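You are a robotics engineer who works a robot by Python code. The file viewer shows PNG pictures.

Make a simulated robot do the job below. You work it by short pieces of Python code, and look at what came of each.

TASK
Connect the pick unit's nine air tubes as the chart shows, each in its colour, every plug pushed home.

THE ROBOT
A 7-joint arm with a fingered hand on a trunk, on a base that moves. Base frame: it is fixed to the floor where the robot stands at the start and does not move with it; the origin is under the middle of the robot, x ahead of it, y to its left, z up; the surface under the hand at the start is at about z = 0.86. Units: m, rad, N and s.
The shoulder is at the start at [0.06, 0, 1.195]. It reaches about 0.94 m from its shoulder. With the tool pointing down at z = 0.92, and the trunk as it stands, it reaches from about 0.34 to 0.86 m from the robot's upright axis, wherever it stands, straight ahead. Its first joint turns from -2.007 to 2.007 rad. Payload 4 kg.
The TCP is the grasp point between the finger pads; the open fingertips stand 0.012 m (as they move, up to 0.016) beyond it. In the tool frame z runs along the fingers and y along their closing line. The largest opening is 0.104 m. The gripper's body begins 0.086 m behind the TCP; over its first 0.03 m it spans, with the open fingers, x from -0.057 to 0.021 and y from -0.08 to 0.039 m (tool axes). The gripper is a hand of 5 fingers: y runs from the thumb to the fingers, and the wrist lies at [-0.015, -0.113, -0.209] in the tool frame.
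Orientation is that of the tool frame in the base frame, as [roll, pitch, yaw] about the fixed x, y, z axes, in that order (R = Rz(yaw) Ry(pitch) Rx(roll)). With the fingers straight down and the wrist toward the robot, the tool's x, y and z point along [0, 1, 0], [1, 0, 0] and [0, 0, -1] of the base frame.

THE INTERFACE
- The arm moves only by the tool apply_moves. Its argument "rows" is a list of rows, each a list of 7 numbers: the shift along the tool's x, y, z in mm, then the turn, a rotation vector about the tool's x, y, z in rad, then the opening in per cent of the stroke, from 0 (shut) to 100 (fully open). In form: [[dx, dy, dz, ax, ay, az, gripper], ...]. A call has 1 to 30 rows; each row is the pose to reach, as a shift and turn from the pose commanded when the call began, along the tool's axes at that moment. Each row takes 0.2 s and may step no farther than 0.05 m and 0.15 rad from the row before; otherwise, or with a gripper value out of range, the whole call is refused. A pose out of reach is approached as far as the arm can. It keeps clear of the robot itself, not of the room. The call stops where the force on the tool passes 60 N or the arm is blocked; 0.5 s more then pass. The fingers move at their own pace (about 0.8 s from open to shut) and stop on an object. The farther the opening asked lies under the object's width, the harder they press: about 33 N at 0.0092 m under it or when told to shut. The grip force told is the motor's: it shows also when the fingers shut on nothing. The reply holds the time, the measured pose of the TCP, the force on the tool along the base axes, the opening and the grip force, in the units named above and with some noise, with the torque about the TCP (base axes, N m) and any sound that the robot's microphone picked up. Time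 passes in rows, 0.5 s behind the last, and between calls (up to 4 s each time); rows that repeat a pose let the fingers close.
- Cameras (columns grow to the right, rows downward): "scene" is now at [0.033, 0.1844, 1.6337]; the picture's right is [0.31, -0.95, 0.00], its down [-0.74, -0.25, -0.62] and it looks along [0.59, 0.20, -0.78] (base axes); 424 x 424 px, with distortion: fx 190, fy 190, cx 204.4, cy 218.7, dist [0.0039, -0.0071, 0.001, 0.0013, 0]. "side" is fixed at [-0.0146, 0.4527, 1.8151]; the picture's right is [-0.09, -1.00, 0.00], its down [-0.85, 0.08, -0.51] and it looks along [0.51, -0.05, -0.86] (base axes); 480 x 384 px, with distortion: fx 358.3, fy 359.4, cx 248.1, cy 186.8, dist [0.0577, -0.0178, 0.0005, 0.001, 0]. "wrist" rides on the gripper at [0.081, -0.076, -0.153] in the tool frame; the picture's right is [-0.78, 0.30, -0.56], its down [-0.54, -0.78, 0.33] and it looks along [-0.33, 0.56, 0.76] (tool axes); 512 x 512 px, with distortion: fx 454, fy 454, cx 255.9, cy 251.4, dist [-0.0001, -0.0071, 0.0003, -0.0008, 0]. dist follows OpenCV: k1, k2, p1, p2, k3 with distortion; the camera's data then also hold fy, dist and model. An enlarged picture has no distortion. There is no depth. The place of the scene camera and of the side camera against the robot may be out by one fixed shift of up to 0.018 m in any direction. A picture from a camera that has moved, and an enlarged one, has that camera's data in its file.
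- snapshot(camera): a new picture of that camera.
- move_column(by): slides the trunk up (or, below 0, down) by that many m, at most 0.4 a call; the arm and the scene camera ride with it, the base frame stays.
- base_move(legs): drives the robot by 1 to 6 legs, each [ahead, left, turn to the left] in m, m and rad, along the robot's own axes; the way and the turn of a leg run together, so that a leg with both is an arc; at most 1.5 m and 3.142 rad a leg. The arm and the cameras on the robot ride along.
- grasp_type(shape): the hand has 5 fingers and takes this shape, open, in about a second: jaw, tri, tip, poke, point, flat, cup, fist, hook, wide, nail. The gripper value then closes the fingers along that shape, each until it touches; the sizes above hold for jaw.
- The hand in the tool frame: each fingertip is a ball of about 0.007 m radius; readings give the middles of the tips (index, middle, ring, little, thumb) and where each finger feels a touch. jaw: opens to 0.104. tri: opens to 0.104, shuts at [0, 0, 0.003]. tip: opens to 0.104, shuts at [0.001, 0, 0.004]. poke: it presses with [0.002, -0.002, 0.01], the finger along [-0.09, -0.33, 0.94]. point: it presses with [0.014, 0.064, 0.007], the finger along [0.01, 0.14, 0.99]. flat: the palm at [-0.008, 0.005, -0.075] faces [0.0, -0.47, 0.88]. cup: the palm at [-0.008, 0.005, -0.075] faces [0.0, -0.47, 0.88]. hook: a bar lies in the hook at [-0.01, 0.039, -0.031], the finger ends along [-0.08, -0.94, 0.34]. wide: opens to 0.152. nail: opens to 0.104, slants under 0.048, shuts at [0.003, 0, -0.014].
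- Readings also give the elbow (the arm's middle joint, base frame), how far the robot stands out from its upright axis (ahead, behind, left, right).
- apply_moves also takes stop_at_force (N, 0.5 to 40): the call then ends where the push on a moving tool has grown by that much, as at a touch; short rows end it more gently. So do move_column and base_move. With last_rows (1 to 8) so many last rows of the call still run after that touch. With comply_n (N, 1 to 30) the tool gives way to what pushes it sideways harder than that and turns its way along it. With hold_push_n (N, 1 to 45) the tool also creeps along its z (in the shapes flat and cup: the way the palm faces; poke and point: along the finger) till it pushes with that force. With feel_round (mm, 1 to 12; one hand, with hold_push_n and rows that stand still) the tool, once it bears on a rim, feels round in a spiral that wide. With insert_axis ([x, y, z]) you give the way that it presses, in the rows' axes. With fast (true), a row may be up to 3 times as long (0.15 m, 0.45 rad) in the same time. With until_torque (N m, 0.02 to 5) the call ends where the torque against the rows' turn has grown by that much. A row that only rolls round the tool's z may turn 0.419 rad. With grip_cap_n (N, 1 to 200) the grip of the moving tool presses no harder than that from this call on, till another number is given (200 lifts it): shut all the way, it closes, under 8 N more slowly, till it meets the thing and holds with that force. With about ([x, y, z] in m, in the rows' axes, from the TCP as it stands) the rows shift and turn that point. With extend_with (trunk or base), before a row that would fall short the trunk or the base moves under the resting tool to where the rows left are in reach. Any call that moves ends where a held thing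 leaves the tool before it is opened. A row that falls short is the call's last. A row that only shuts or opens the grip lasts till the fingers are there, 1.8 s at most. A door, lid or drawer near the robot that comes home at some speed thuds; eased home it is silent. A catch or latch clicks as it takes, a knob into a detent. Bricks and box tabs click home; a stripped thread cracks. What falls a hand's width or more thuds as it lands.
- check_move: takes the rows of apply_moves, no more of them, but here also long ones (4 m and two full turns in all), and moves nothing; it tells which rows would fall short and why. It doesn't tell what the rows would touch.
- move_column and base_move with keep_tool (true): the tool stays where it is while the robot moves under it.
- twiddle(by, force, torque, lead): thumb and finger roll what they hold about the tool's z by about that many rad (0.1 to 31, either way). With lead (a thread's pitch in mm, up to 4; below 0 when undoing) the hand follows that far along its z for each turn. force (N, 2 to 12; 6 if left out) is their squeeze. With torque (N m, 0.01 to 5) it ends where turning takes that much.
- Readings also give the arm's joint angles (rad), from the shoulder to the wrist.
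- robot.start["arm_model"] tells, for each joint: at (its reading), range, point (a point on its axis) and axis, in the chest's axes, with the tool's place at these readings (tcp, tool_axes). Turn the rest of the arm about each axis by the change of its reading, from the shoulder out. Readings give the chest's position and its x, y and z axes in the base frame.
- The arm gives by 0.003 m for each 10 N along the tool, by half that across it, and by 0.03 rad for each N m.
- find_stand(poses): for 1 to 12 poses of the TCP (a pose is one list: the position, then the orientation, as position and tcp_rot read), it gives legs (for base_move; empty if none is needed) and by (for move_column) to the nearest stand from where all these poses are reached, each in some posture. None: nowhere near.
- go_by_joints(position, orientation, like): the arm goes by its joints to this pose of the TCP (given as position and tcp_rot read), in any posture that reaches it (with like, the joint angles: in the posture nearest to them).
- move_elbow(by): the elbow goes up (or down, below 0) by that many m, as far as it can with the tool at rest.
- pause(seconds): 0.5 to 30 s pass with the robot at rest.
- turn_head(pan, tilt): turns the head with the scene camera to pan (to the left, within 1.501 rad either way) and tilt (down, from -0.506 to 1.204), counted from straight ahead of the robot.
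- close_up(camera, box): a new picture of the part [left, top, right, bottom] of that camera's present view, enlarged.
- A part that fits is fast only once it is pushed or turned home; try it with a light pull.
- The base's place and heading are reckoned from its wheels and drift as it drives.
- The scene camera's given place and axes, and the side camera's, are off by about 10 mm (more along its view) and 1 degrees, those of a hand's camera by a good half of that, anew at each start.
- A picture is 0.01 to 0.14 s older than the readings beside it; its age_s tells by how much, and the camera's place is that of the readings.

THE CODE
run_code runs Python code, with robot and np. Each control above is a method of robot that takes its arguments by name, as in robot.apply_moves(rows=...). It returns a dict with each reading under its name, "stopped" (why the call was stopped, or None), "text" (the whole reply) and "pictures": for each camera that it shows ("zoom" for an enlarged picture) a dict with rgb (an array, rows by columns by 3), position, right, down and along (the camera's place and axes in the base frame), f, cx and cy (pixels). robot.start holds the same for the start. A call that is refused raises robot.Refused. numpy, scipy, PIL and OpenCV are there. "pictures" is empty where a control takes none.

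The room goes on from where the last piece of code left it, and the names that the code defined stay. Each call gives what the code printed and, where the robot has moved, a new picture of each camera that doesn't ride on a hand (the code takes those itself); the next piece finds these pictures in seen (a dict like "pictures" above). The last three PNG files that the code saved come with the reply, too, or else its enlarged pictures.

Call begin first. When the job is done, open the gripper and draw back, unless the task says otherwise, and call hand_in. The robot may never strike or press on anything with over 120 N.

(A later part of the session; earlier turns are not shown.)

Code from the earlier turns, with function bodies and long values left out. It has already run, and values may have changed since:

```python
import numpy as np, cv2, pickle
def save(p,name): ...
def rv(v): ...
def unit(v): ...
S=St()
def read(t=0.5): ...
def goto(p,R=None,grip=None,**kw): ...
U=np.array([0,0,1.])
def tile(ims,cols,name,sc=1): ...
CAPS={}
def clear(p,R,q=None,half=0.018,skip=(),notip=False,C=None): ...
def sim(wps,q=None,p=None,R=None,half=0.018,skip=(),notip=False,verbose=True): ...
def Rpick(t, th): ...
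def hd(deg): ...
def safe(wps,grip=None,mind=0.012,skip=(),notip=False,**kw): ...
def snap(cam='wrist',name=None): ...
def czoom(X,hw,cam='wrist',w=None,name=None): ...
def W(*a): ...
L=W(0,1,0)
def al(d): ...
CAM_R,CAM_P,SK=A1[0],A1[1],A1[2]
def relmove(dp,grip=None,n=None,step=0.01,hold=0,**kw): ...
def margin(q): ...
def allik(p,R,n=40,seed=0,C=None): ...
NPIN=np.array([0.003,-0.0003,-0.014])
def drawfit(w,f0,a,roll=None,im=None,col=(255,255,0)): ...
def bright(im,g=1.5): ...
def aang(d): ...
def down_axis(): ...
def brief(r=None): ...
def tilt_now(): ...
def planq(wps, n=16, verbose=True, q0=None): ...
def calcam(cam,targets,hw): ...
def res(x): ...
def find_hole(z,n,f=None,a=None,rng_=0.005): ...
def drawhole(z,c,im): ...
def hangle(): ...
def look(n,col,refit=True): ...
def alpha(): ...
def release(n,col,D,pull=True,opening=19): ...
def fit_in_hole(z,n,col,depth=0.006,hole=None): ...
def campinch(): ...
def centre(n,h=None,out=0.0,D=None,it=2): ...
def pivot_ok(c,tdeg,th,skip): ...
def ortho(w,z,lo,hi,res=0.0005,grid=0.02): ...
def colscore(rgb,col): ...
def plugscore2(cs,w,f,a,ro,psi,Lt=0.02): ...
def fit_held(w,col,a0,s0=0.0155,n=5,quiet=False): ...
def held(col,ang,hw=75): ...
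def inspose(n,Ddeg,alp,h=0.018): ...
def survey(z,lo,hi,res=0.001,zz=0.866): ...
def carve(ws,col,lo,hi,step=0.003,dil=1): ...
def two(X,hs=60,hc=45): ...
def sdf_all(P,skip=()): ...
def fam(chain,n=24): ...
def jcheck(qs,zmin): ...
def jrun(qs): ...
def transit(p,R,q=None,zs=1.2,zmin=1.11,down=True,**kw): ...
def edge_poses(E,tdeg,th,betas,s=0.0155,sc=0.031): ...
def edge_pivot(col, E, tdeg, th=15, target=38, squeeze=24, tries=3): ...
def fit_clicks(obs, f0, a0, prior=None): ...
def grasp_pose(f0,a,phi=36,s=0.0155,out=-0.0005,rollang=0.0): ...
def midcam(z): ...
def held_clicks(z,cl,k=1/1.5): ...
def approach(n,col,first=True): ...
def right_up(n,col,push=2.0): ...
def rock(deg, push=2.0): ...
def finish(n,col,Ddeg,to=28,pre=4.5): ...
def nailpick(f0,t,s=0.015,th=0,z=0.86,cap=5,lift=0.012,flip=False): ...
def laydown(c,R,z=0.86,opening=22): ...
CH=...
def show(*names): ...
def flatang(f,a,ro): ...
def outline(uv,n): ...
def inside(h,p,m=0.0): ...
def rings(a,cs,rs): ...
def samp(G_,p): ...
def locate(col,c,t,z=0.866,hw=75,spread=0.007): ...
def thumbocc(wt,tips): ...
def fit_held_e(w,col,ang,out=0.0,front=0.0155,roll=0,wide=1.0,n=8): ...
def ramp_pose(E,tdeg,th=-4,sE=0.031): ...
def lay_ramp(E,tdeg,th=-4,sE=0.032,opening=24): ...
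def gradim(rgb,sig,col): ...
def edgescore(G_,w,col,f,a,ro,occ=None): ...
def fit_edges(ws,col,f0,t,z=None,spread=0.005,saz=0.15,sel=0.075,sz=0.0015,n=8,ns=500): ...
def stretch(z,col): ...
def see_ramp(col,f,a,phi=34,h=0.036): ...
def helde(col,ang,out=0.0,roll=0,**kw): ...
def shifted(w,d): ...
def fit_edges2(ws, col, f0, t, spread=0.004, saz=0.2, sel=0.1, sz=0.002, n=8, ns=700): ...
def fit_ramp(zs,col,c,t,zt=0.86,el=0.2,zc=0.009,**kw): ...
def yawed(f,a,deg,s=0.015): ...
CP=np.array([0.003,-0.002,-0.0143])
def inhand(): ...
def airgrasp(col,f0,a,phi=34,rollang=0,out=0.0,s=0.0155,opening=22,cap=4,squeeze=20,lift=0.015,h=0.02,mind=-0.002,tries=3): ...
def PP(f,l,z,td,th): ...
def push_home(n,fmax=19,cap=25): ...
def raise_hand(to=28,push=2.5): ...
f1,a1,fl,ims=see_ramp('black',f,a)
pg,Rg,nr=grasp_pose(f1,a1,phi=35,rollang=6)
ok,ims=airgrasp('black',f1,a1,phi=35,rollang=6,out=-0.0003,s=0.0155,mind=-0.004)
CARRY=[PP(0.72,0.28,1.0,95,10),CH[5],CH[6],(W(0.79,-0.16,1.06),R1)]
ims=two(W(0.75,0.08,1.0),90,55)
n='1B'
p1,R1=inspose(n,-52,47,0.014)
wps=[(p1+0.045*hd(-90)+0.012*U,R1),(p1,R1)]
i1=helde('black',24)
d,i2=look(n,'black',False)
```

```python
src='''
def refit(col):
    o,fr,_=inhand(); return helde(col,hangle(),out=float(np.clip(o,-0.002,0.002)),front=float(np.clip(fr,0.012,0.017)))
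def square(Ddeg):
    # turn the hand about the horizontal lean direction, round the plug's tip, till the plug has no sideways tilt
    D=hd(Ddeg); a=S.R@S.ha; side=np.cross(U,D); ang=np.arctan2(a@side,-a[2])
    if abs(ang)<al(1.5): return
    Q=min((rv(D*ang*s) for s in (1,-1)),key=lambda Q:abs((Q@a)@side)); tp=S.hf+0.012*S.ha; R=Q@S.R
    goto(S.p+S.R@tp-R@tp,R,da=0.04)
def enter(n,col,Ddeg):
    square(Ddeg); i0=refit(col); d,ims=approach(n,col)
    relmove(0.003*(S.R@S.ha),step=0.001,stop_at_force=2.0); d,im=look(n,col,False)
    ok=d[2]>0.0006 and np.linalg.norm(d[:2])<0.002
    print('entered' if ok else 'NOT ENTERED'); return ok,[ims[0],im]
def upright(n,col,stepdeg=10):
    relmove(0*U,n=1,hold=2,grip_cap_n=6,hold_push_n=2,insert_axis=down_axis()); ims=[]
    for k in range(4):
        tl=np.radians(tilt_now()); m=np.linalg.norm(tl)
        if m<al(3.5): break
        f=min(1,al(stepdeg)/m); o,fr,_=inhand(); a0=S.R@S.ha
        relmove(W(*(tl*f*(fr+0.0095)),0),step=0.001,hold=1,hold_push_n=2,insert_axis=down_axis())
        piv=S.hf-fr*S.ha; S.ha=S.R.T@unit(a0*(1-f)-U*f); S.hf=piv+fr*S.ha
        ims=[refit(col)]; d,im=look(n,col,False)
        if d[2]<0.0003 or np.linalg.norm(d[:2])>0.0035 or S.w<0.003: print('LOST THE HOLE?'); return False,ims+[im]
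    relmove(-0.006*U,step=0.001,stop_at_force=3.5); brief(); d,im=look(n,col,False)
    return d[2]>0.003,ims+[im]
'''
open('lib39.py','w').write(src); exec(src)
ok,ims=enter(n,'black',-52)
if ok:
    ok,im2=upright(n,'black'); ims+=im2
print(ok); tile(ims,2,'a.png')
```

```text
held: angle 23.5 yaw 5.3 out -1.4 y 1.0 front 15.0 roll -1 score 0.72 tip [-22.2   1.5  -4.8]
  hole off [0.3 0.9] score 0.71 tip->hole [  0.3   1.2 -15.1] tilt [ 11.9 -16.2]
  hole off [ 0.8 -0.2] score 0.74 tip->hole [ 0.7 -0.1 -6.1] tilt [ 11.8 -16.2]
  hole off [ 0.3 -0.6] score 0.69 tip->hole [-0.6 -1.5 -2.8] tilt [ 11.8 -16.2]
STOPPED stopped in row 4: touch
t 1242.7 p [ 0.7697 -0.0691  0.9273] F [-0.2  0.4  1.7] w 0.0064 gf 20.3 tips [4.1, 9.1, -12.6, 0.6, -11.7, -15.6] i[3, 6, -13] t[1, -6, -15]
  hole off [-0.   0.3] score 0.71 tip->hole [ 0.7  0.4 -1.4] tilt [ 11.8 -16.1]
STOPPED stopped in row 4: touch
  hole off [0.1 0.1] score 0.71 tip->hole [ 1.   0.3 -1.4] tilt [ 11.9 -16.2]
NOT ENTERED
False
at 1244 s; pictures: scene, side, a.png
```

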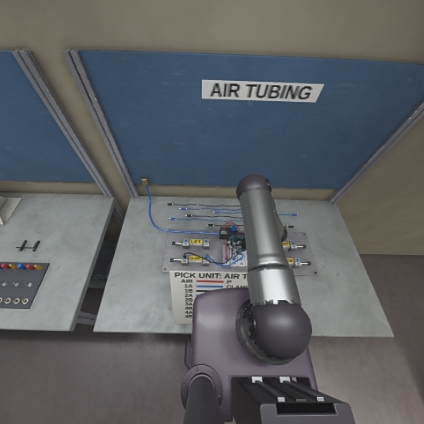

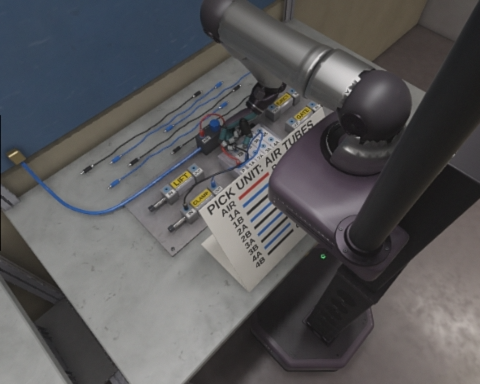

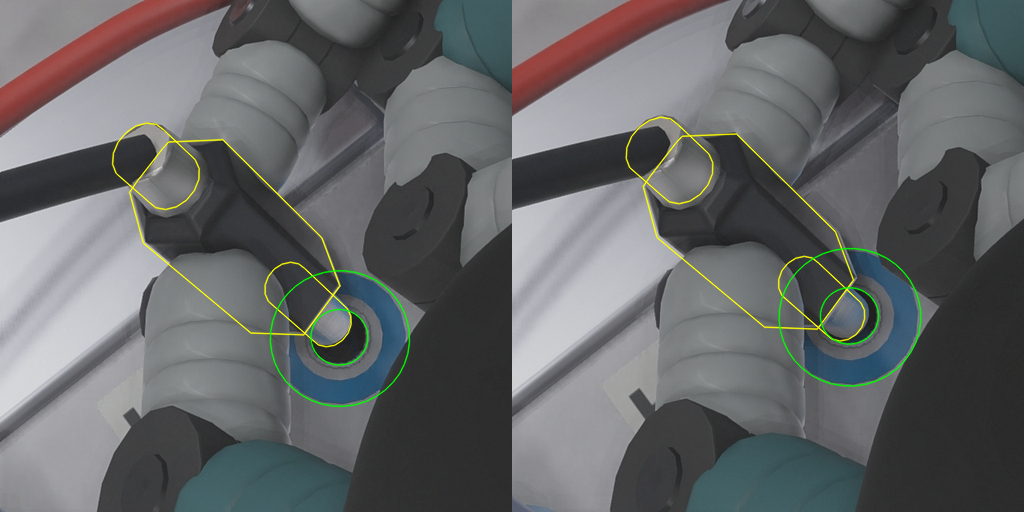

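```python
src='''
def enter(n,col,Ddeg,again=False):
    ims=[]
    if not again:
        square(Ddeg); i0=refit(col); d,ims=approach(n,col); ims=ims[:1]
    else: d,im=look(n,col,False)
    for k in range(3):
        if d[2]>0.0006: break
        relmove(0.001*U,n=1); relmove(d*[1,1,0]+0.0003*hd(Ddeg),n=1); relmove(-0.007*U,step=0.001,stop_at_force=2.2); d,im=look(n,col,False)
    relmove(0.003*(S.R@S.ha),step=0.001,stop_at_force=2.0); d,im=look(n,col,False)
    ok=d[2]>0.0005 and np.linalg.norm(d[:2])<0.0022
    print('entered' if ok else 'NOT ENTERED'); return ok,ims+[im]
'''
open('lib40.py','w').write(src); exec(src)
ok,ims=enter(n,'black',-52,again=True)
if ok:
    ok,im2=upright(n,'black'); ims+=im2
print(ok); tile(ims,3,'a.png')
```

```text
hole off [-0.   0.1] score 0.71 tip->hole [ 0.8  0.3 -1.4] tilt [ 11.9 -16.2]
STOPPED stopped in row 3: touch
  hole off [-0.8 -0.4] score 0.69 tip->hole [-0.2  0.4 -0.1] tilt [ 11.9 -16.1]
STOPPED stopped in row 5: touch
  hole off [-0.8 -0.6] score 0.69 tip->hole [-0.3  0.4 -0.1] tilt [ 11.9 -16.1]
STOPPED stopped in row 3: touch
  hole off [-0.8 -0.6] score 0.70 tip->hole [-0.   0.2  0.1] tilt [ 11.9 -16.1]
STOPPED stopped in row 3: touch
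  hole off [-0.7  1.3] score 0.72 tip->hole [ 0.2  0.  -1. ] tilt [ 11.7 -16.1]
NOT ENTERED
False
at 1252 s; pictures: scene, side, a.png
```

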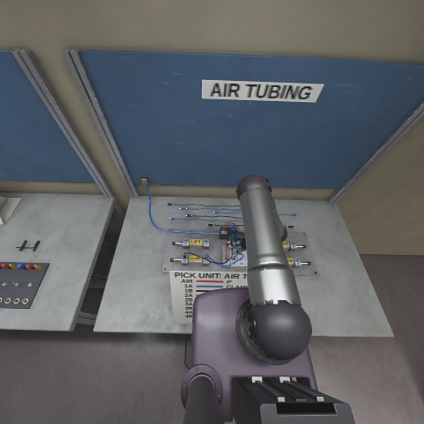

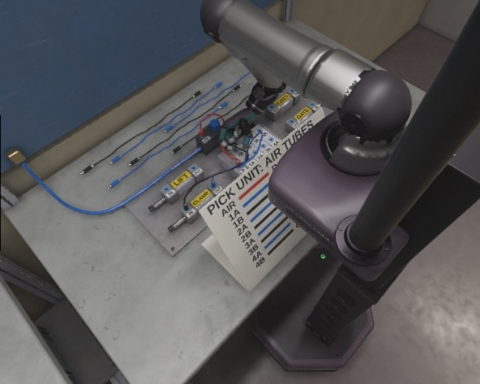

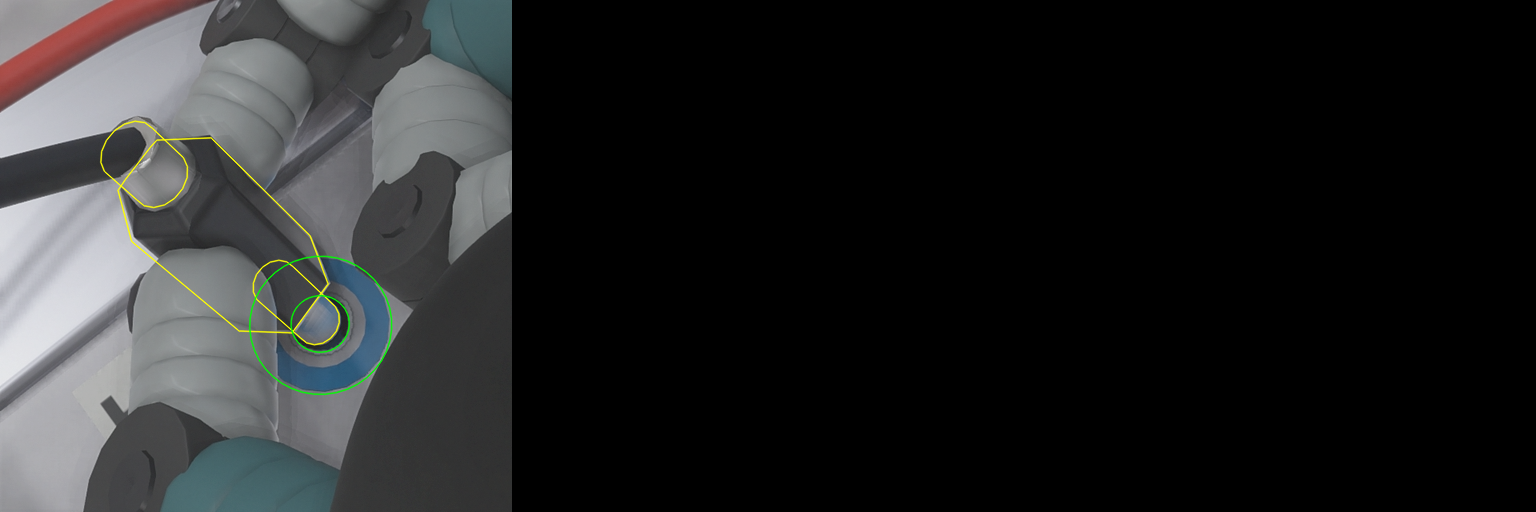

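```python
def ft(k=4):
    Fs=[];Ts=[]
    for i in range(k): read(); Fs.append(S.f); Ts.append(S.tq)
    return np.mean(Fs,0),np.mean(Ts,0)
relmove(0.002*U,n=1,hold=1); F0,T0=ft()
relmove(-0.002*U,n=2); relmove(0*U,n=1,hold=6,hold_push_n=4,insert_axis=down_axis()); F1,T1=ft()
dF,dT=F1-F0,T1-T0; print(dF,dT)
tip=S.R@(S.hf+0.012*S.ha); print('tip rel tcp',tip*1000,'torque if at tip',np.cross(tip,dF))
r=np.cross(dF,dT)/(dF@dF); r=r+dF/dF[2]*(tip[2]-r[2]); print('contact rel tcp',r*1000)
d,im=look(n,'black',False); i2=refit('black'); tile([im,i2,czoom(SK[n]+0.02*U,30,'side'),czoom(SK[n]+0.02*U,20,'scene')],2,'a.png')
```

```text
[-1.5791  0.9342  3.35  ] [-0.0667 -0.0379 -0.02  ]
tip rel tcp [ 11.5829 -14.7666 -12.9813] torque if at tip [-0.0373 -0.0183 -0.0125]
contact rel tcp [ 17.4842 -23.43   -12.9813]
  hole off [ 0.3 -0.1] score 0.71 tip->hole [-0.3 -0.2 -0. ] tilt [ 11.9 -16.1]
held: angle 23.1 yaw 3.5 out -1.0 y 1.2 front 14.7 roll -4 score 0.73 tip [-22.    0.9  -4.8]
at 1258 s; pictures: scene, side, a.png
```

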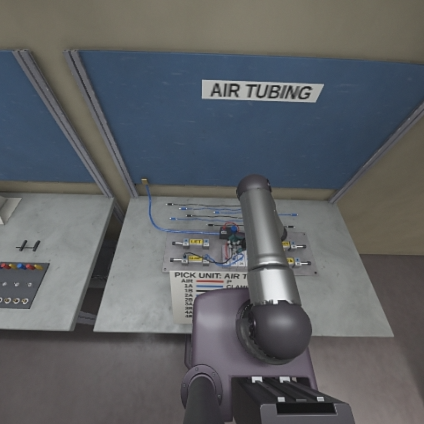

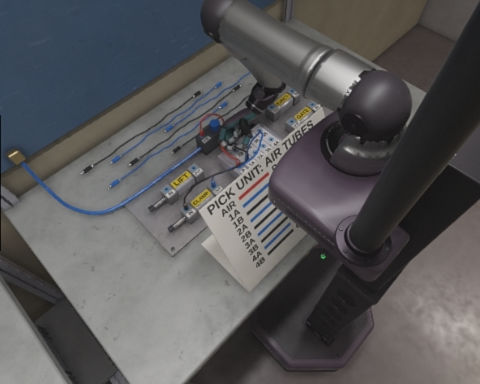

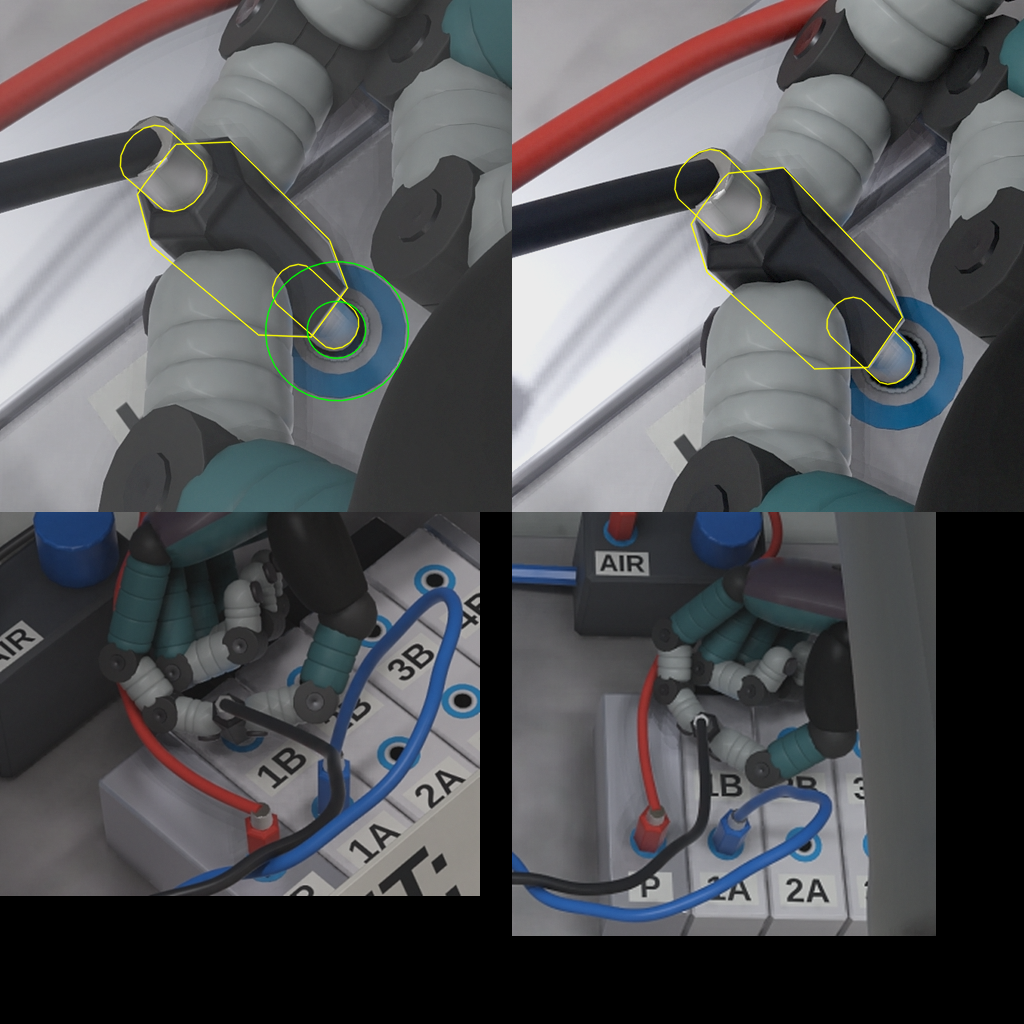

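```python
relmove(0*U,n=1,hold=2,grip_cap_n=6,hold_push_n=2.5,insert_axis=down_axis())
relmove(0.0035*hd(-52),step=0.001,hold=1,hold_push_n=2.5,insert_axis=down_axis()); brief()
i1=helde('black',hangle()+5,front=0.0147,out=-0.001); d,i2=look(n,'black',False); tile([i1,i2],2,'a.png')
```

```text
t 1261.0 p [ 0.7723 -0.0696  0.9282] F [-1.1  2.4  2.7] w 0.006 gf 6.3 tips [2.6, 9.6, -13.1, 2.1, -12.3, -15.3] i[1, 5, -12] t[2, -7, -15]
held: angle 26.6 yaw 2.9 out -0.3 y 0.9 front 15.0 roll 0 score 0.70 tip [-21.2   0.2  -2.5]
  hole off [-0.  -1.1] score 0.67 tip->hole [ 0.5 -0.1  1. ] tilt [  8.  -15.1]
at 1261 s; pictures: scene, side, a.png
```

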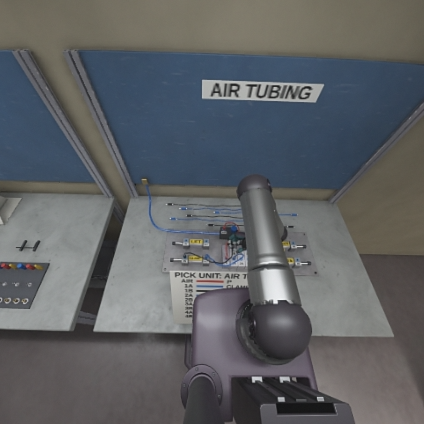

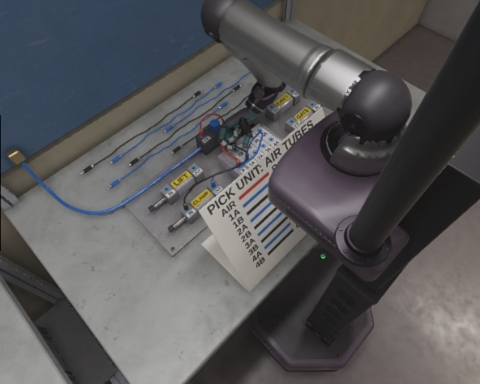

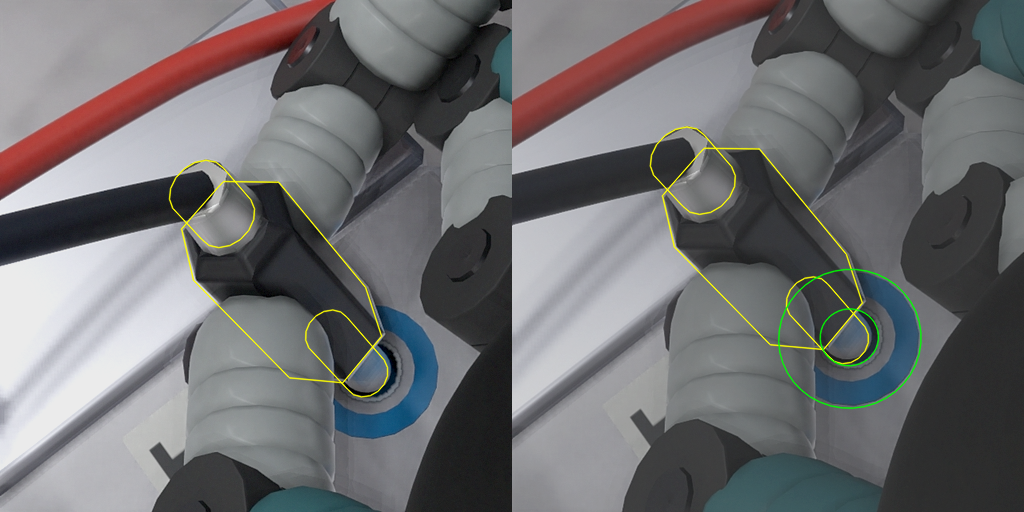

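```python
src='''
def seat(n,col,to=32):
    raise_hand(to); im=refit(col); d,_=look(n,col,False)
    tl=np.clip(np.array(tilt_now()),-6,6); relmove(W(*(np.radians(tl)*0.024*0.7),0),step=0.001,hold=1); brief()
    ok=push_home(n); brief(); return ok,[im,stretch(czoom(SK[n]+0.015*U,60),col)]
'''
open('lib41.py','w').write(src); exec(src)
ok,ims=upright(n,'black')
if ok:
    ok,im2=seat(n,'black'); ims+=im2
print(ok); tile(ims,2,'a.png')
```

```text
held: angle 32.0 yaw 3.2 out -1.4 y 0.6 front 15.3 roll -7 score 0.52 tip [-20.9   0.1  -1.1]
  hole off [0.2 0.1] score 0.36 tip->hole [-0.4  3.3 -0. ] tilt [  4.6 -10.7]
LOST THE HOLE?
False
at 1264 s; pictures: scene, side, a.png
```

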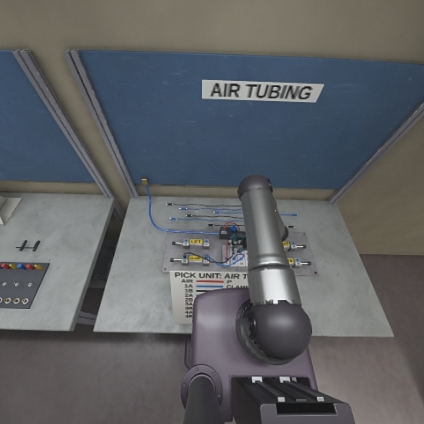

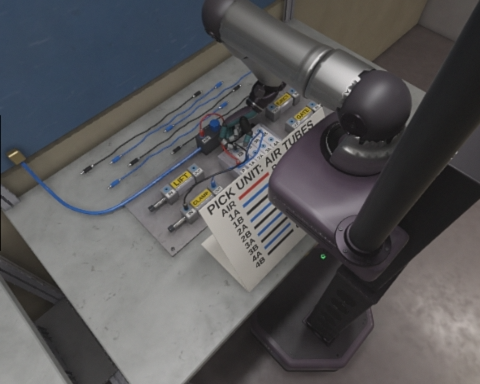

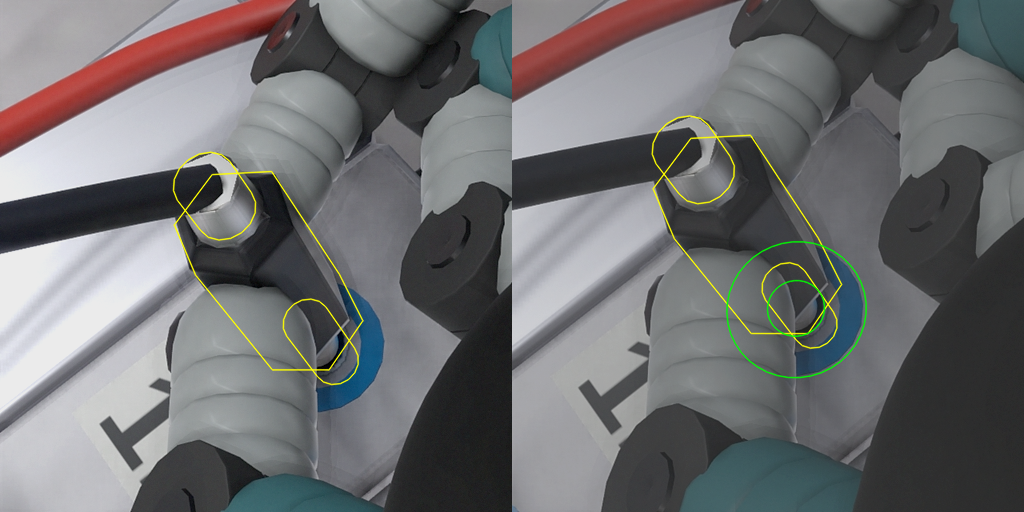

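```python
src='''
def aim(n,z=None):
    # model of a plug whose tip is in the hole: the axis runs from the pinch to the hole
    z=z or snap('wrist'); pw=z['tp']+z['tR']@S.piv; hole=SK[n]+S.hoff; a=unit(hole-0.001*U-pw); S.ha=z['tR'].T@a; S.hf=S.piv+S.fr*S.ha
    return (hole-pw)*[1,1,0]
def upright(n,col,keep=False):
    if not keep: o,S.fr,_=inhand(); S.piv=S.hf-S.fr*S.ha
    relmove(0*U,n=1,hold=2,grip_cap_n=6,hold_push_n=2.5,insert_axis=down_axis())
    for k in range(4):
        d=aim(n); m=np.linalg.norm(d)
        if m<0.0008: break
        relmove(d*min(1,0.005/m),step=0.001,hold=1,hold_push_n=2.5,insert_axis=down_axis())
        if S.w<0.003: return False,[]
        z=czoom(S.p+S.R@S.piv,75); z['tips']=S.tips.copy(); aim(n,z); hole,sc=find_hole(z,n,S.hf,S.ha,rng_=0.003)
        if sc>0.3: S.hoff=hole-SK[n]
        else: S.hoff=S.hoff*0.5
    relmove(-0.006*U,step=0.001,stop_at_force=3.5); brief(); aim(n); d,im=look(n,col,False)
    return d[2]>0.0028,[im]
def seat(n,col,to=32):
    raise_hand(to); S.hoff=S.hoff*0.5; d=aim(n); print('off',np.round(d*1000,1),'F',np.round(S.f,1))
    m=np.linalg.norm(d)
    if m>0.001: relmove(d*min(0.6,0.0015/m),step=0.001,hold=1)
    z=czoom(SK[n]+0.02*U,60); i0=drawfit(z,SK[n]+0.006*U,-U,None,stretch(z,col))
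    ok=push_home(n); brief(); return ok,[i0,stretch(czoom(SK[n]+0.015*U,60),col)]
'''
open('lib42.py','w').write(src); exec(src)
S.fr=0.0148; S.piv=CP+np.array([np.sin(al(28)),0,np.cos(al(28))])*-0.0008+[0,0.0009,0]
ok,ims=upright(n,'black',keep=True)
if ok:
    ok,im2=seat(n,'black'); ims+=im2
print(ok); tile(ims,3,'a.png')
```

```text
STOPPED stopped in row 6: touch
t 1267.6 p [ 0.7764 -0.0775  0.9243] F [0.2 1.4 1.5] w 0.0061 gf 5.8 tips [2.6, 9.6, -13.1, 3.3, -12.5, -15.1] i[3, 6, -12] t[3, -7, -16]
  hole off [-0.2  0.3] score 0.18 tip->hole [-0.8  0.   5.2] tilt [-0.2  2.2]
off [-1.4 -0.1 -0. ] F [0.7 2.  2.9]
>> heard: snap
push [(21.8, 7.1), (21.3, 9.2), (19.9, 12.1), (19.0, 15.1), (16.3, 12.2), (15.6, 12.5)] snap
t 1276.3 p [ 0.7791 -0.0809  0.9158] F [-0.5  0.3 12.5] w 0.0068 gf 25.0 tips [3.8, 9.9, -13.1, 2.0, -10.5, -16.0] i[1, 7, -9] t[1, -6, -11]
True
at 1276 s; pictures: scene, side, a.png
```

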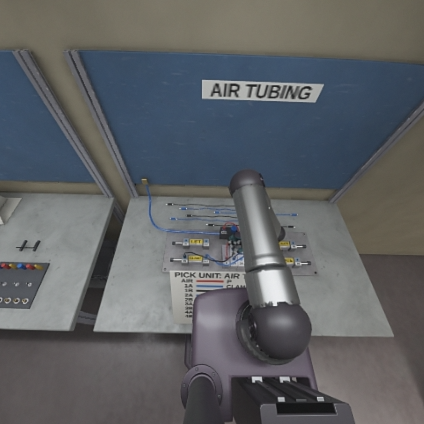

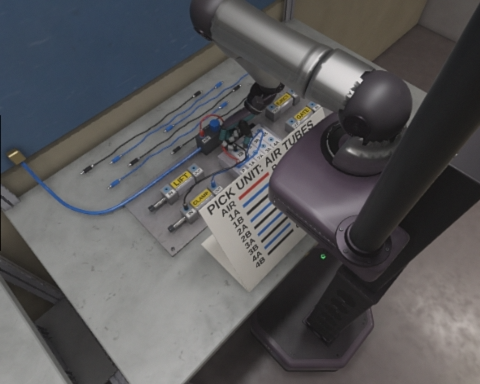

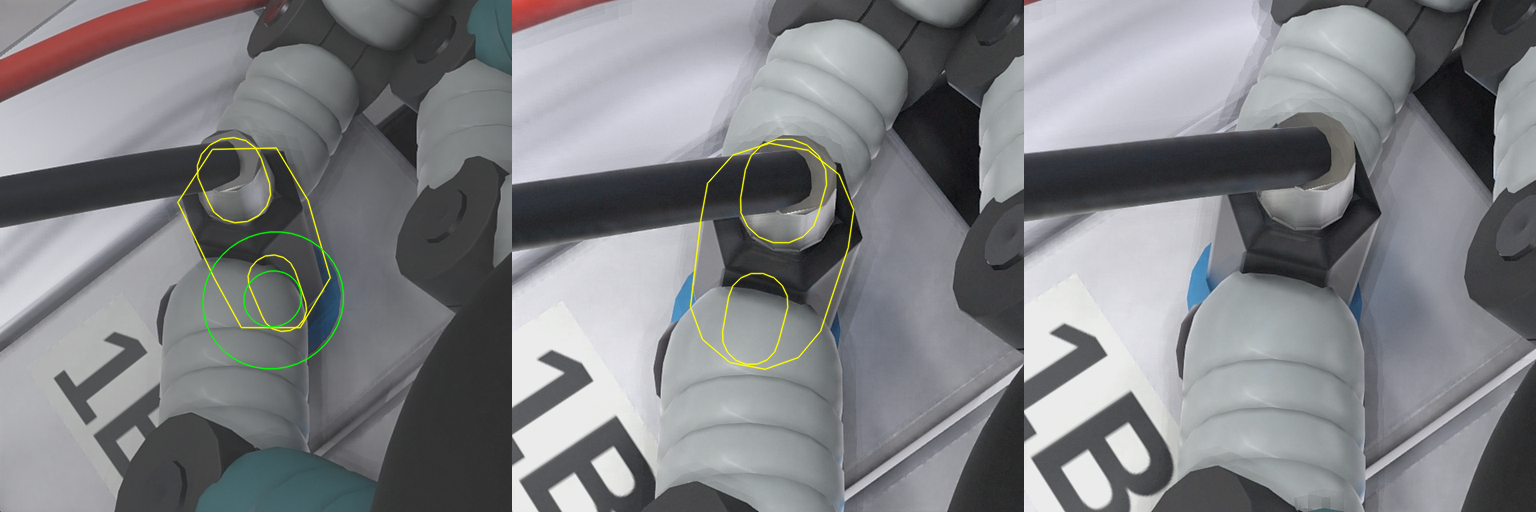

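```python
release(n,'black',hd(-68)); brief()
safe([(S.p+0.03*U+0.05*hd(-85),S.R)],mind=-0.002,skip=('red',))
z=czoom(SK[n]+0.015*U,70); tile([stretch(z,'black'),snap('wrist')]+two(W(0.78,0.0,0.98),90,55),2,'a.png')
```

```text
pull -3.6 N, rose -0.8 mm
t 1289.4 p [ 0.7885 -0.1142  0.9874] F [-0.7 -0.   0.4] w 0.02 gf 0.1 tips [3.0, 17.0, -14.4, 2.9, -18.0, -14.8]
at 1290 s; pictures: scene, side, a.png
```

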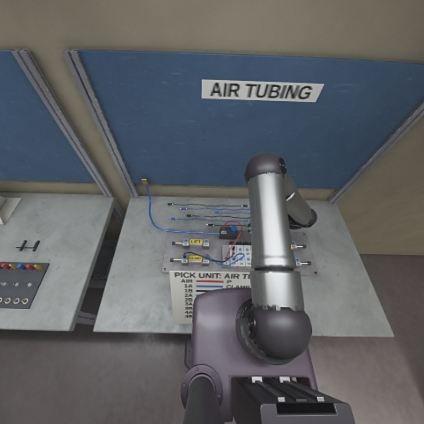

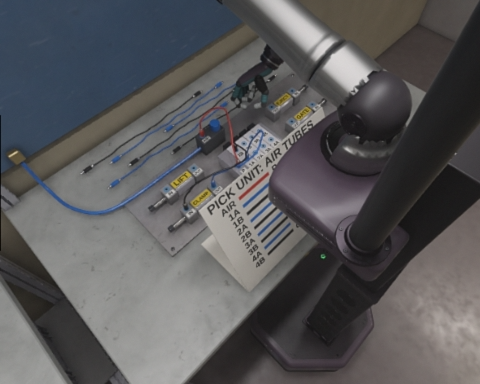

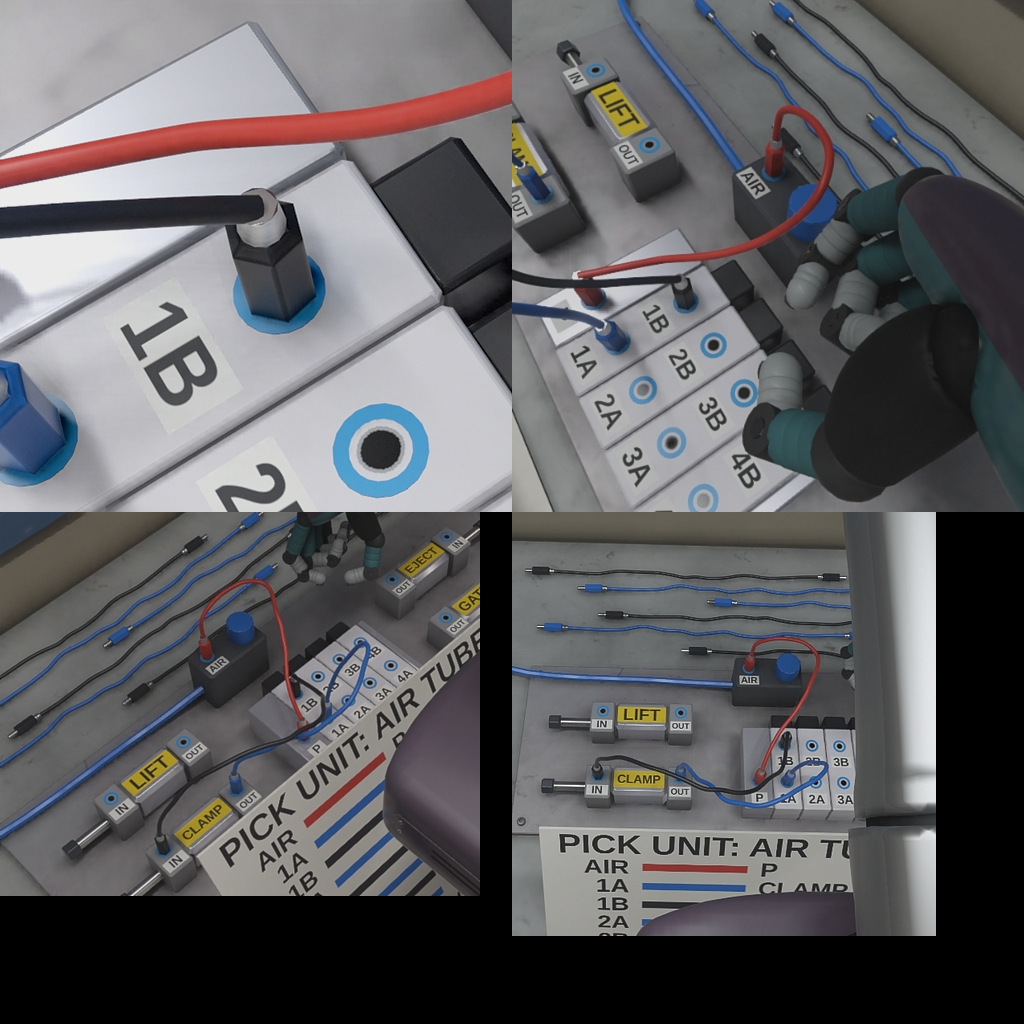

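```python
CAPS['blue1']=[(W(0.732,-0.0835,0.95),W(0.69,-0.11,1.06),0.003),(W(0.69,-0.11,1.06),W(0.67,-0.02,1.02),0.003),(W(0.67,-0.02,1.02),W(0.736,0.052,0.95),0.003)]
CAPS['black1']=[(W(0.737,0.156,0.95),W(0.73,0.13,1.0),0.003),(W(0.73,0.13,1.0),W(0.69,-0.03,0.99),0.003),(W(0.69,-0.03,0.99),W(0.782,-0.0835,0.95),0.003)]
s=czoom(W(1.02,0.1,0.866),90,'side'); o=ortho(s,0.866,(0.88,-0.12),(1.16,0.36),res=0.0005,grid=0.04); save(o,'a.png')
S.hf,S.ha=CP+0.0155*aang(28),aang(28)
for n_ in ('LIFT_OUT','LIFT_IN'):
  for D in (0,20,40,60,90,105,120):
    pe,Re=inspose(n_,D,47,-0.004); qs=allik(pe,Re,14); b=sorted(qs,key=margin)[-1:] 
    print(n_,D,[(np.round(q,1).tolist(),round(float(margin(q)),2)) for q in b],clear(pe,Re,None,0.011)[:3])
```

```text
LIFT_OUT 0 [([0.2, 1.7, 0.4, 0.9, 0.2, 1.3, -1.5], 0.66)] [(0.0126, 'LIFT_OUT', 'knuckle'), (0.0132, 'hose', 'knuckle'), (0.0134, 'plugAIR', 'flange')]
LIFT_OUT 20 [([0.0, 1.7, 0.4, 0.7, 0.1, 1.6, -1.6], 0.41)] [(0.0103, 'LIFT_OUT', 'knuckle'), (0.0105, 'LIFT', 'knuckle'), (0.0157, 'hose', 'knuckle')]
LIFT_OUT 40 [([-0.1, 1.8, 0.3, 0.5, -0.0, 1.8, -1.7], 0.23)] [(0.0066, 'LIFT', 'knuckle'), (0.0086, 'LIFT_OUT', 'knuckle'), (0.0216, 'hose', 'knuckle')]
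LIFT_OUT 60 [([-0.3, 1.8, 0.0, 0.5, 0.1, 1.9, -2.0], 0.15)] [(0.0017, 'LIFT', 'knuckle'), (0.0107, 'LIFT_OUT', 'knuckle'), (0.0233, 'LIFT_IN', 'palm')]
LIFT_OUT 90 [([-0.6, 1.7, -0.3, 0.7, 0.0, 1.7, -2.4], 0.3)] [(0.0017, 'LIFT', 'knuckle'), (0.0122, 'LIFT_OUT', 'knuckle'), (0.0238, 'LIFT_IN', 'palm')]
LIFT_OUT 105 [([-0.7, 1.7, -0.3, 0.8, -0.1, 1.6, -2.5], 0.45)] [(0.0017, 'LIFT', 'knuckle'), (0.008, 'LIFT_OUT', 'knuckle'), (0.0302, 'LIFT_IN', 'palm')]
LIFT_OUT 120 [([-0.6, 1.6, 0.1, 1.0, -0.6, 1.5, -2.4], 0.54)] [(0.0023, 'LIFT', 'knuckle'), (0.0065, 'LIFT_OUT', 'knuckle'), (0.0277, 'CLAMP_OUT', 'knuckle')]
LIFT_IN 0 [([-0.0, 1.7, 0.4, 0.8, 0.3, 1.3, -1.4], 0.71)] [(0.0126, 'LIFT_IN', 'knuckle'), (0.015, 'LIFT', 'tip'), (0.0189, 'hose', 'knuckle')]
LIFT_IN 20 [([-0.2, 1.8, 0.4, 0.5, 0.2, 1.6, -1.4], 0.37)] [(0.0104, 'LIFT_IN', 'knuckle'), (0.015, 'LIFT', 'tip'), (0.0214, 'hose', 'knuckle')]
LIFT_IN 40 [] [(0.0087, 'LIFT_IN', 'knuckle'), (0.015, 'LIFT', 'tip'), (0.018, 'rodL', 'knuckle')]
LIFT_IN 60 [] [(0.0108, 'LIFT_IN', 'knuckle'), (0.0129, 'rodL', 'knuckle'), (0.015, 'LIFT', 'tip')]
LIFT_IN 90 [] [(0.0123, 'LIFT_IN', 'knuckle'), (0.0129, 'rodL', 'knuckle'), (0.015, 'LIFT', 'tip')]
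LIFT_IN 105 [([-0.8, 1.9, -0.3, 0.2, -0.0, 2.0, -2.4], 0.05)] [(0.0081, 'LIFT_IN', 'knuckle'), (0.0129, 'rodL', 'knuckle'), (0.0151, 'LIFT', 'tip')]
LIFT_IN 120 [([-0.9, 1.8, -0.3, 0.6, -0.1, 1.7, -2.5], 0.3)] [(0.0066, 'LIFT_IN', 'knuckle'), (0.0151, 'LIFT', 'knuckle'), (0.0151, 'rodL', 'knuckle')]
at 1290 s; pictures: a.png
```

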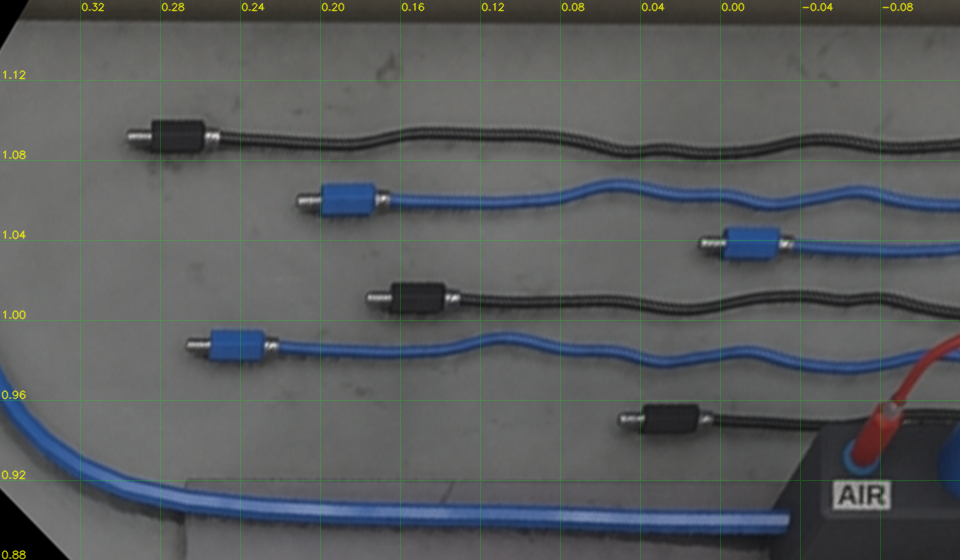

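```python
c=W(0.9875,0.2415,0.866); t=hd(90)
def prepose(c,t,h=0.05,th=0,flip=False):
    th_=-t if flip else t; R=Rpick(unit([th_[0],th_[1],0]),al(th)); return c+h*U+0.012*th_-R@NPIN-0.012*U,R
ch=[prepose(c,t,flip=True),PP(0.9875,0.24,0.868,-90,0),PP(0.96,0.29,0.96,-90,0),PP(0.80,0.31,0.97,-85,0),PP(0.68,0.282,0.875,-82,0)]
qk=planq(ch,n=30); print(clear(*ch[-1],None,0.018)[:4]); print(np.round(S.q,2))
relmove(0*U,grip=26,n=1)
transit(*ch[0],qk,zs=1.2,zmin=1.12,mind=0.004); print(np.round(S.q,2))
f0,t,sc,im=locate('blue',c,t); tile([im,snap('wrist')],2,'a.png')
```

```text
plan q [-0.65  1.49 -0.11  1.09  1.69 -0.27 -1.1 ] -> [-1.19  1.42 -0.04  1.68  1.08 -0.6  -0.03] margin 0.76 clear 0.003 s6 0.29
[(0.0035, 'chart', 'flange'), (0.0049, 'rodC', 'knuckle'), (0.0069, 'plate', 'tip'), (0.007, 'table', 'tip')]
[ 0.    1.31 -0.75  1.66 -1.61 -1.47  1.15]
[-0.65  1.49 -0.12  1.1   1.68 -0.26 -1.08]
lying [0.9884 0.2555 0.866 ] az 89.9 score 0.78
at 1307 s; pictures: scene, side, a.png
```

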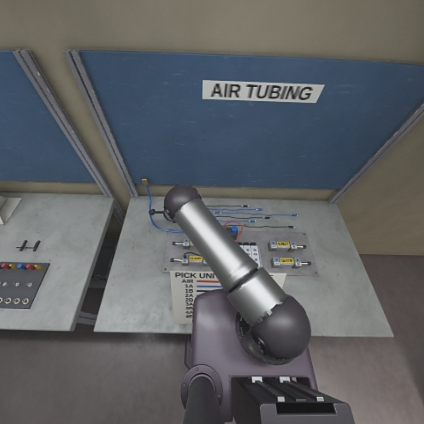

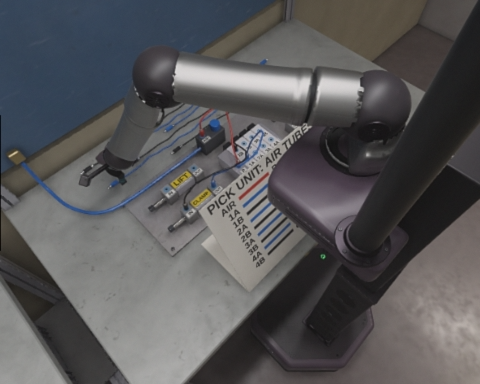

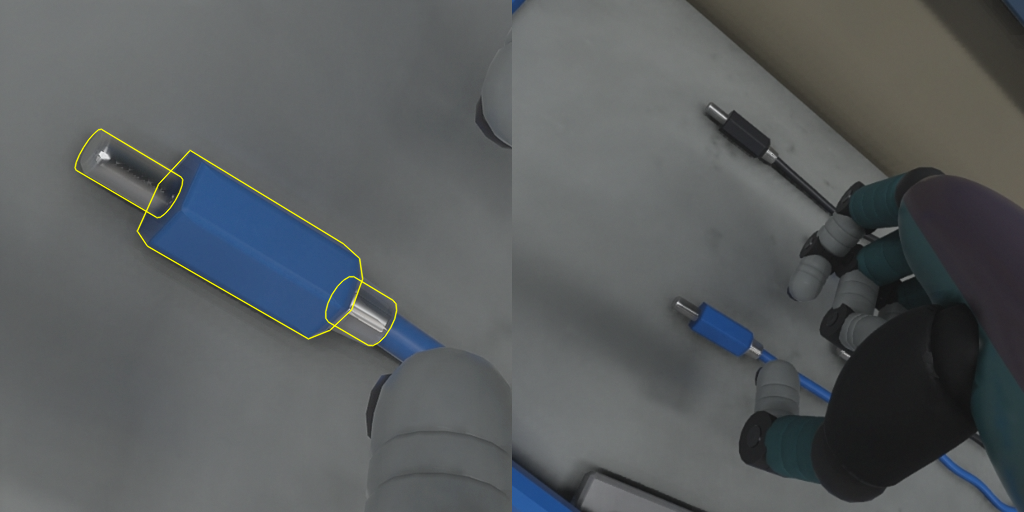

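```python
ch=[PP(0.97,0.29,0.95,-90,0),PP(0.82,0.32,0.97,-90,5),PP(0.69,0.29,0.92,-90,8)]
print(clear(*PP(0.692,0.282,0.875,-90,8),None,0.018)[:4])
nailpick(f0,t,s=0.0135,flip=True,cap=6)
sim(ch+[PP(0.692,0.282,0.875,-90,8)],half=0.011)
safe(ch,mind=0.003,ds=0.025,stop_at_force=3); brief()
i0=helde('blue',180,out=-0.004,roll=30,wide=1.5,front=0.014)
tile([i0,snap('wrist')]+two(W(0.85,0.1,0.9),110,60),2,'a.png')
```

```text
[(0.0027, 'rodC', 'knuckle'), (0.0041, 'plate', 'tip'), (0.007, 'table', 'tip'), (0.0463, 'chart', 'flange')]
STOPPED stopped in row 11: touch
t 1315.0 p [0.9906 0.239  0.8536] F [-0.1 -0.4  2.7] w 0.0095 gf 5.5 tips [3.6, 10.0, -13.7, 3.3, -14.5, -15.3] i[3, 7, -12] t[4, -8, -13]
t 1316.0 p [0.9909 0.24   0.8639] F [-0.2 -0.9  0.1] w 0.008 gf 5.9 tips [3.6, 10.0, -13.7, 2.8, -13.2, -14.7] i[1, 4, -11] t[2, -8, -11]
sim err 0.0000 margin 0.74 q [-1.21  1.43 -0.04  1.55  1.6  -0.61 -0.49] [(0.0027, 'rodC', 'knuckle'), (0.0041, 'plate', 'tip'), (0.007, 'table', 'tip'), (0.0384, 'carriage', 'upper')]
t 1332.2 p [0.6887 0.2832 0.9049] F [-0.1  0.2 -0.4] w 0.0068 gf 6.1 tips [4.6, 9.2, -14.0, 2.5, -13.8, -15.1] i[0, 4, -8] t[3, -8, -12]
held: angle 176.3 yaw -1.0 out -7.5 y 0.7 front 13.4 roll -30 score 0.74 tip [27.8 -1.8 -5.2]
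at 1332 s; pictures: scene, side, a.png
```

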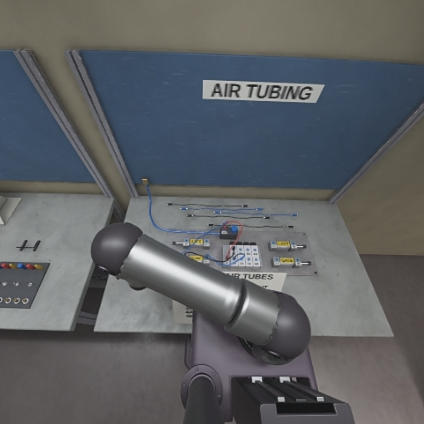

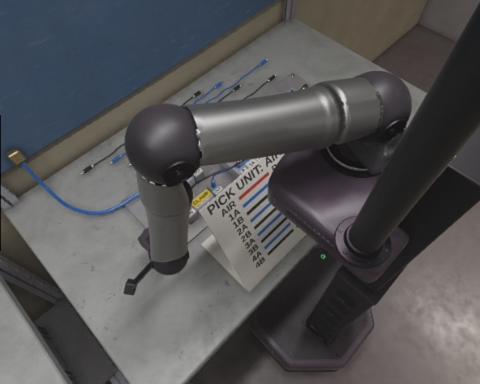

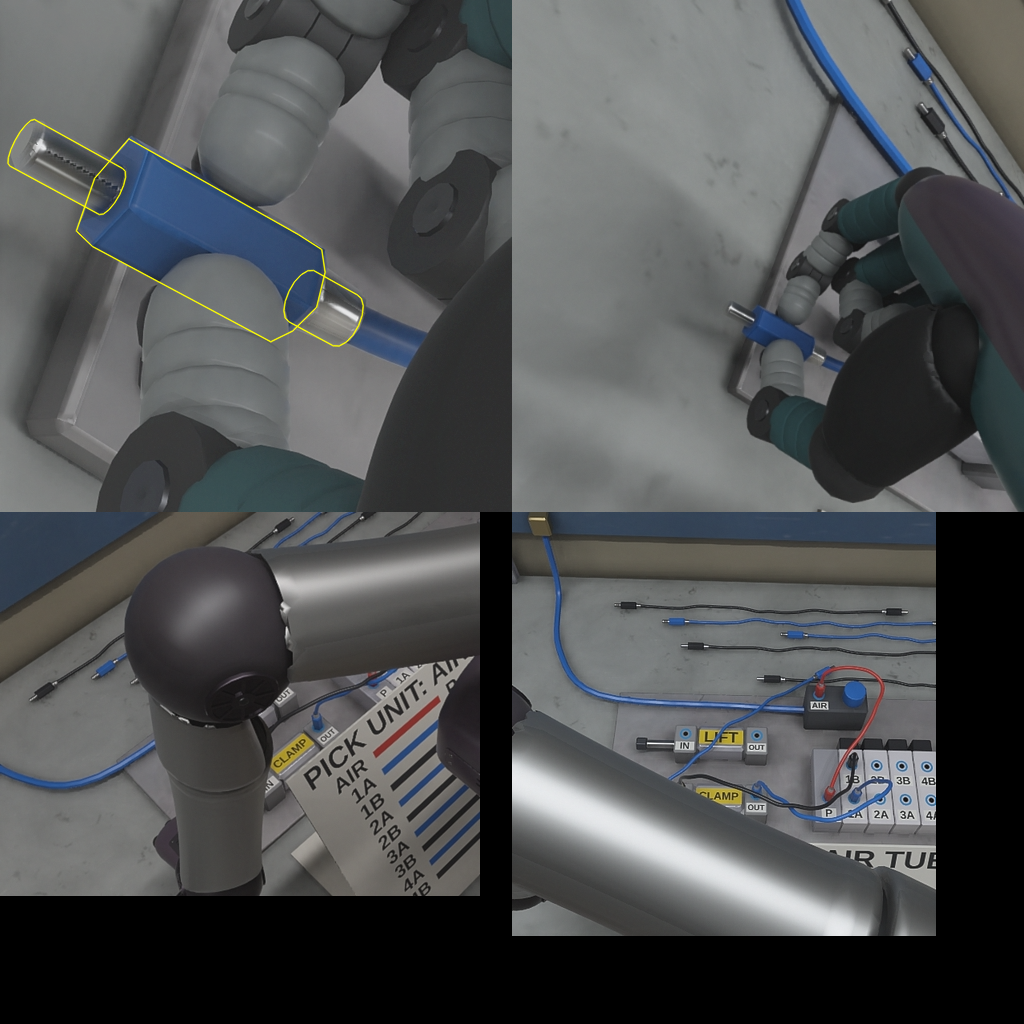

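```python
f,a=lay_ramp(W(0.688,0.2668,0.872),-88,th=6,sE=0.031,opening=30)
relmove(0.045*U,step=0.008); brief(); z1=czoom(W(0.68,0.28,0.87),80)
relmove(0.10*U+0.03*L,step=0.02)
tile([bright(z1,1.3),snap('wrist')],2,'a.png')
```

```text
STOPPED stopped in row 12: touch
t 1339.8 p [0.6874 0.2799 0.8609] F [0.6 0.1 0.9] w 0.0067 gf 6.2 tips [4.6, 9.2, -14.0, 2.5, -13.8, -15.1] i[2, 4, -9] t[4, -8, -10]
ferrule at [0.687  0.2656 0.8704]
t 1342.6 p [0.6873 0.2791 0.9065] F [-0.4  0.5  0.6] w 0.0309 gf 0.1 tips [1.7, 23.2, -13.4, 1.7, -24.0, -14.9]
at 1344 s; pictures: scene, side, a.png
```

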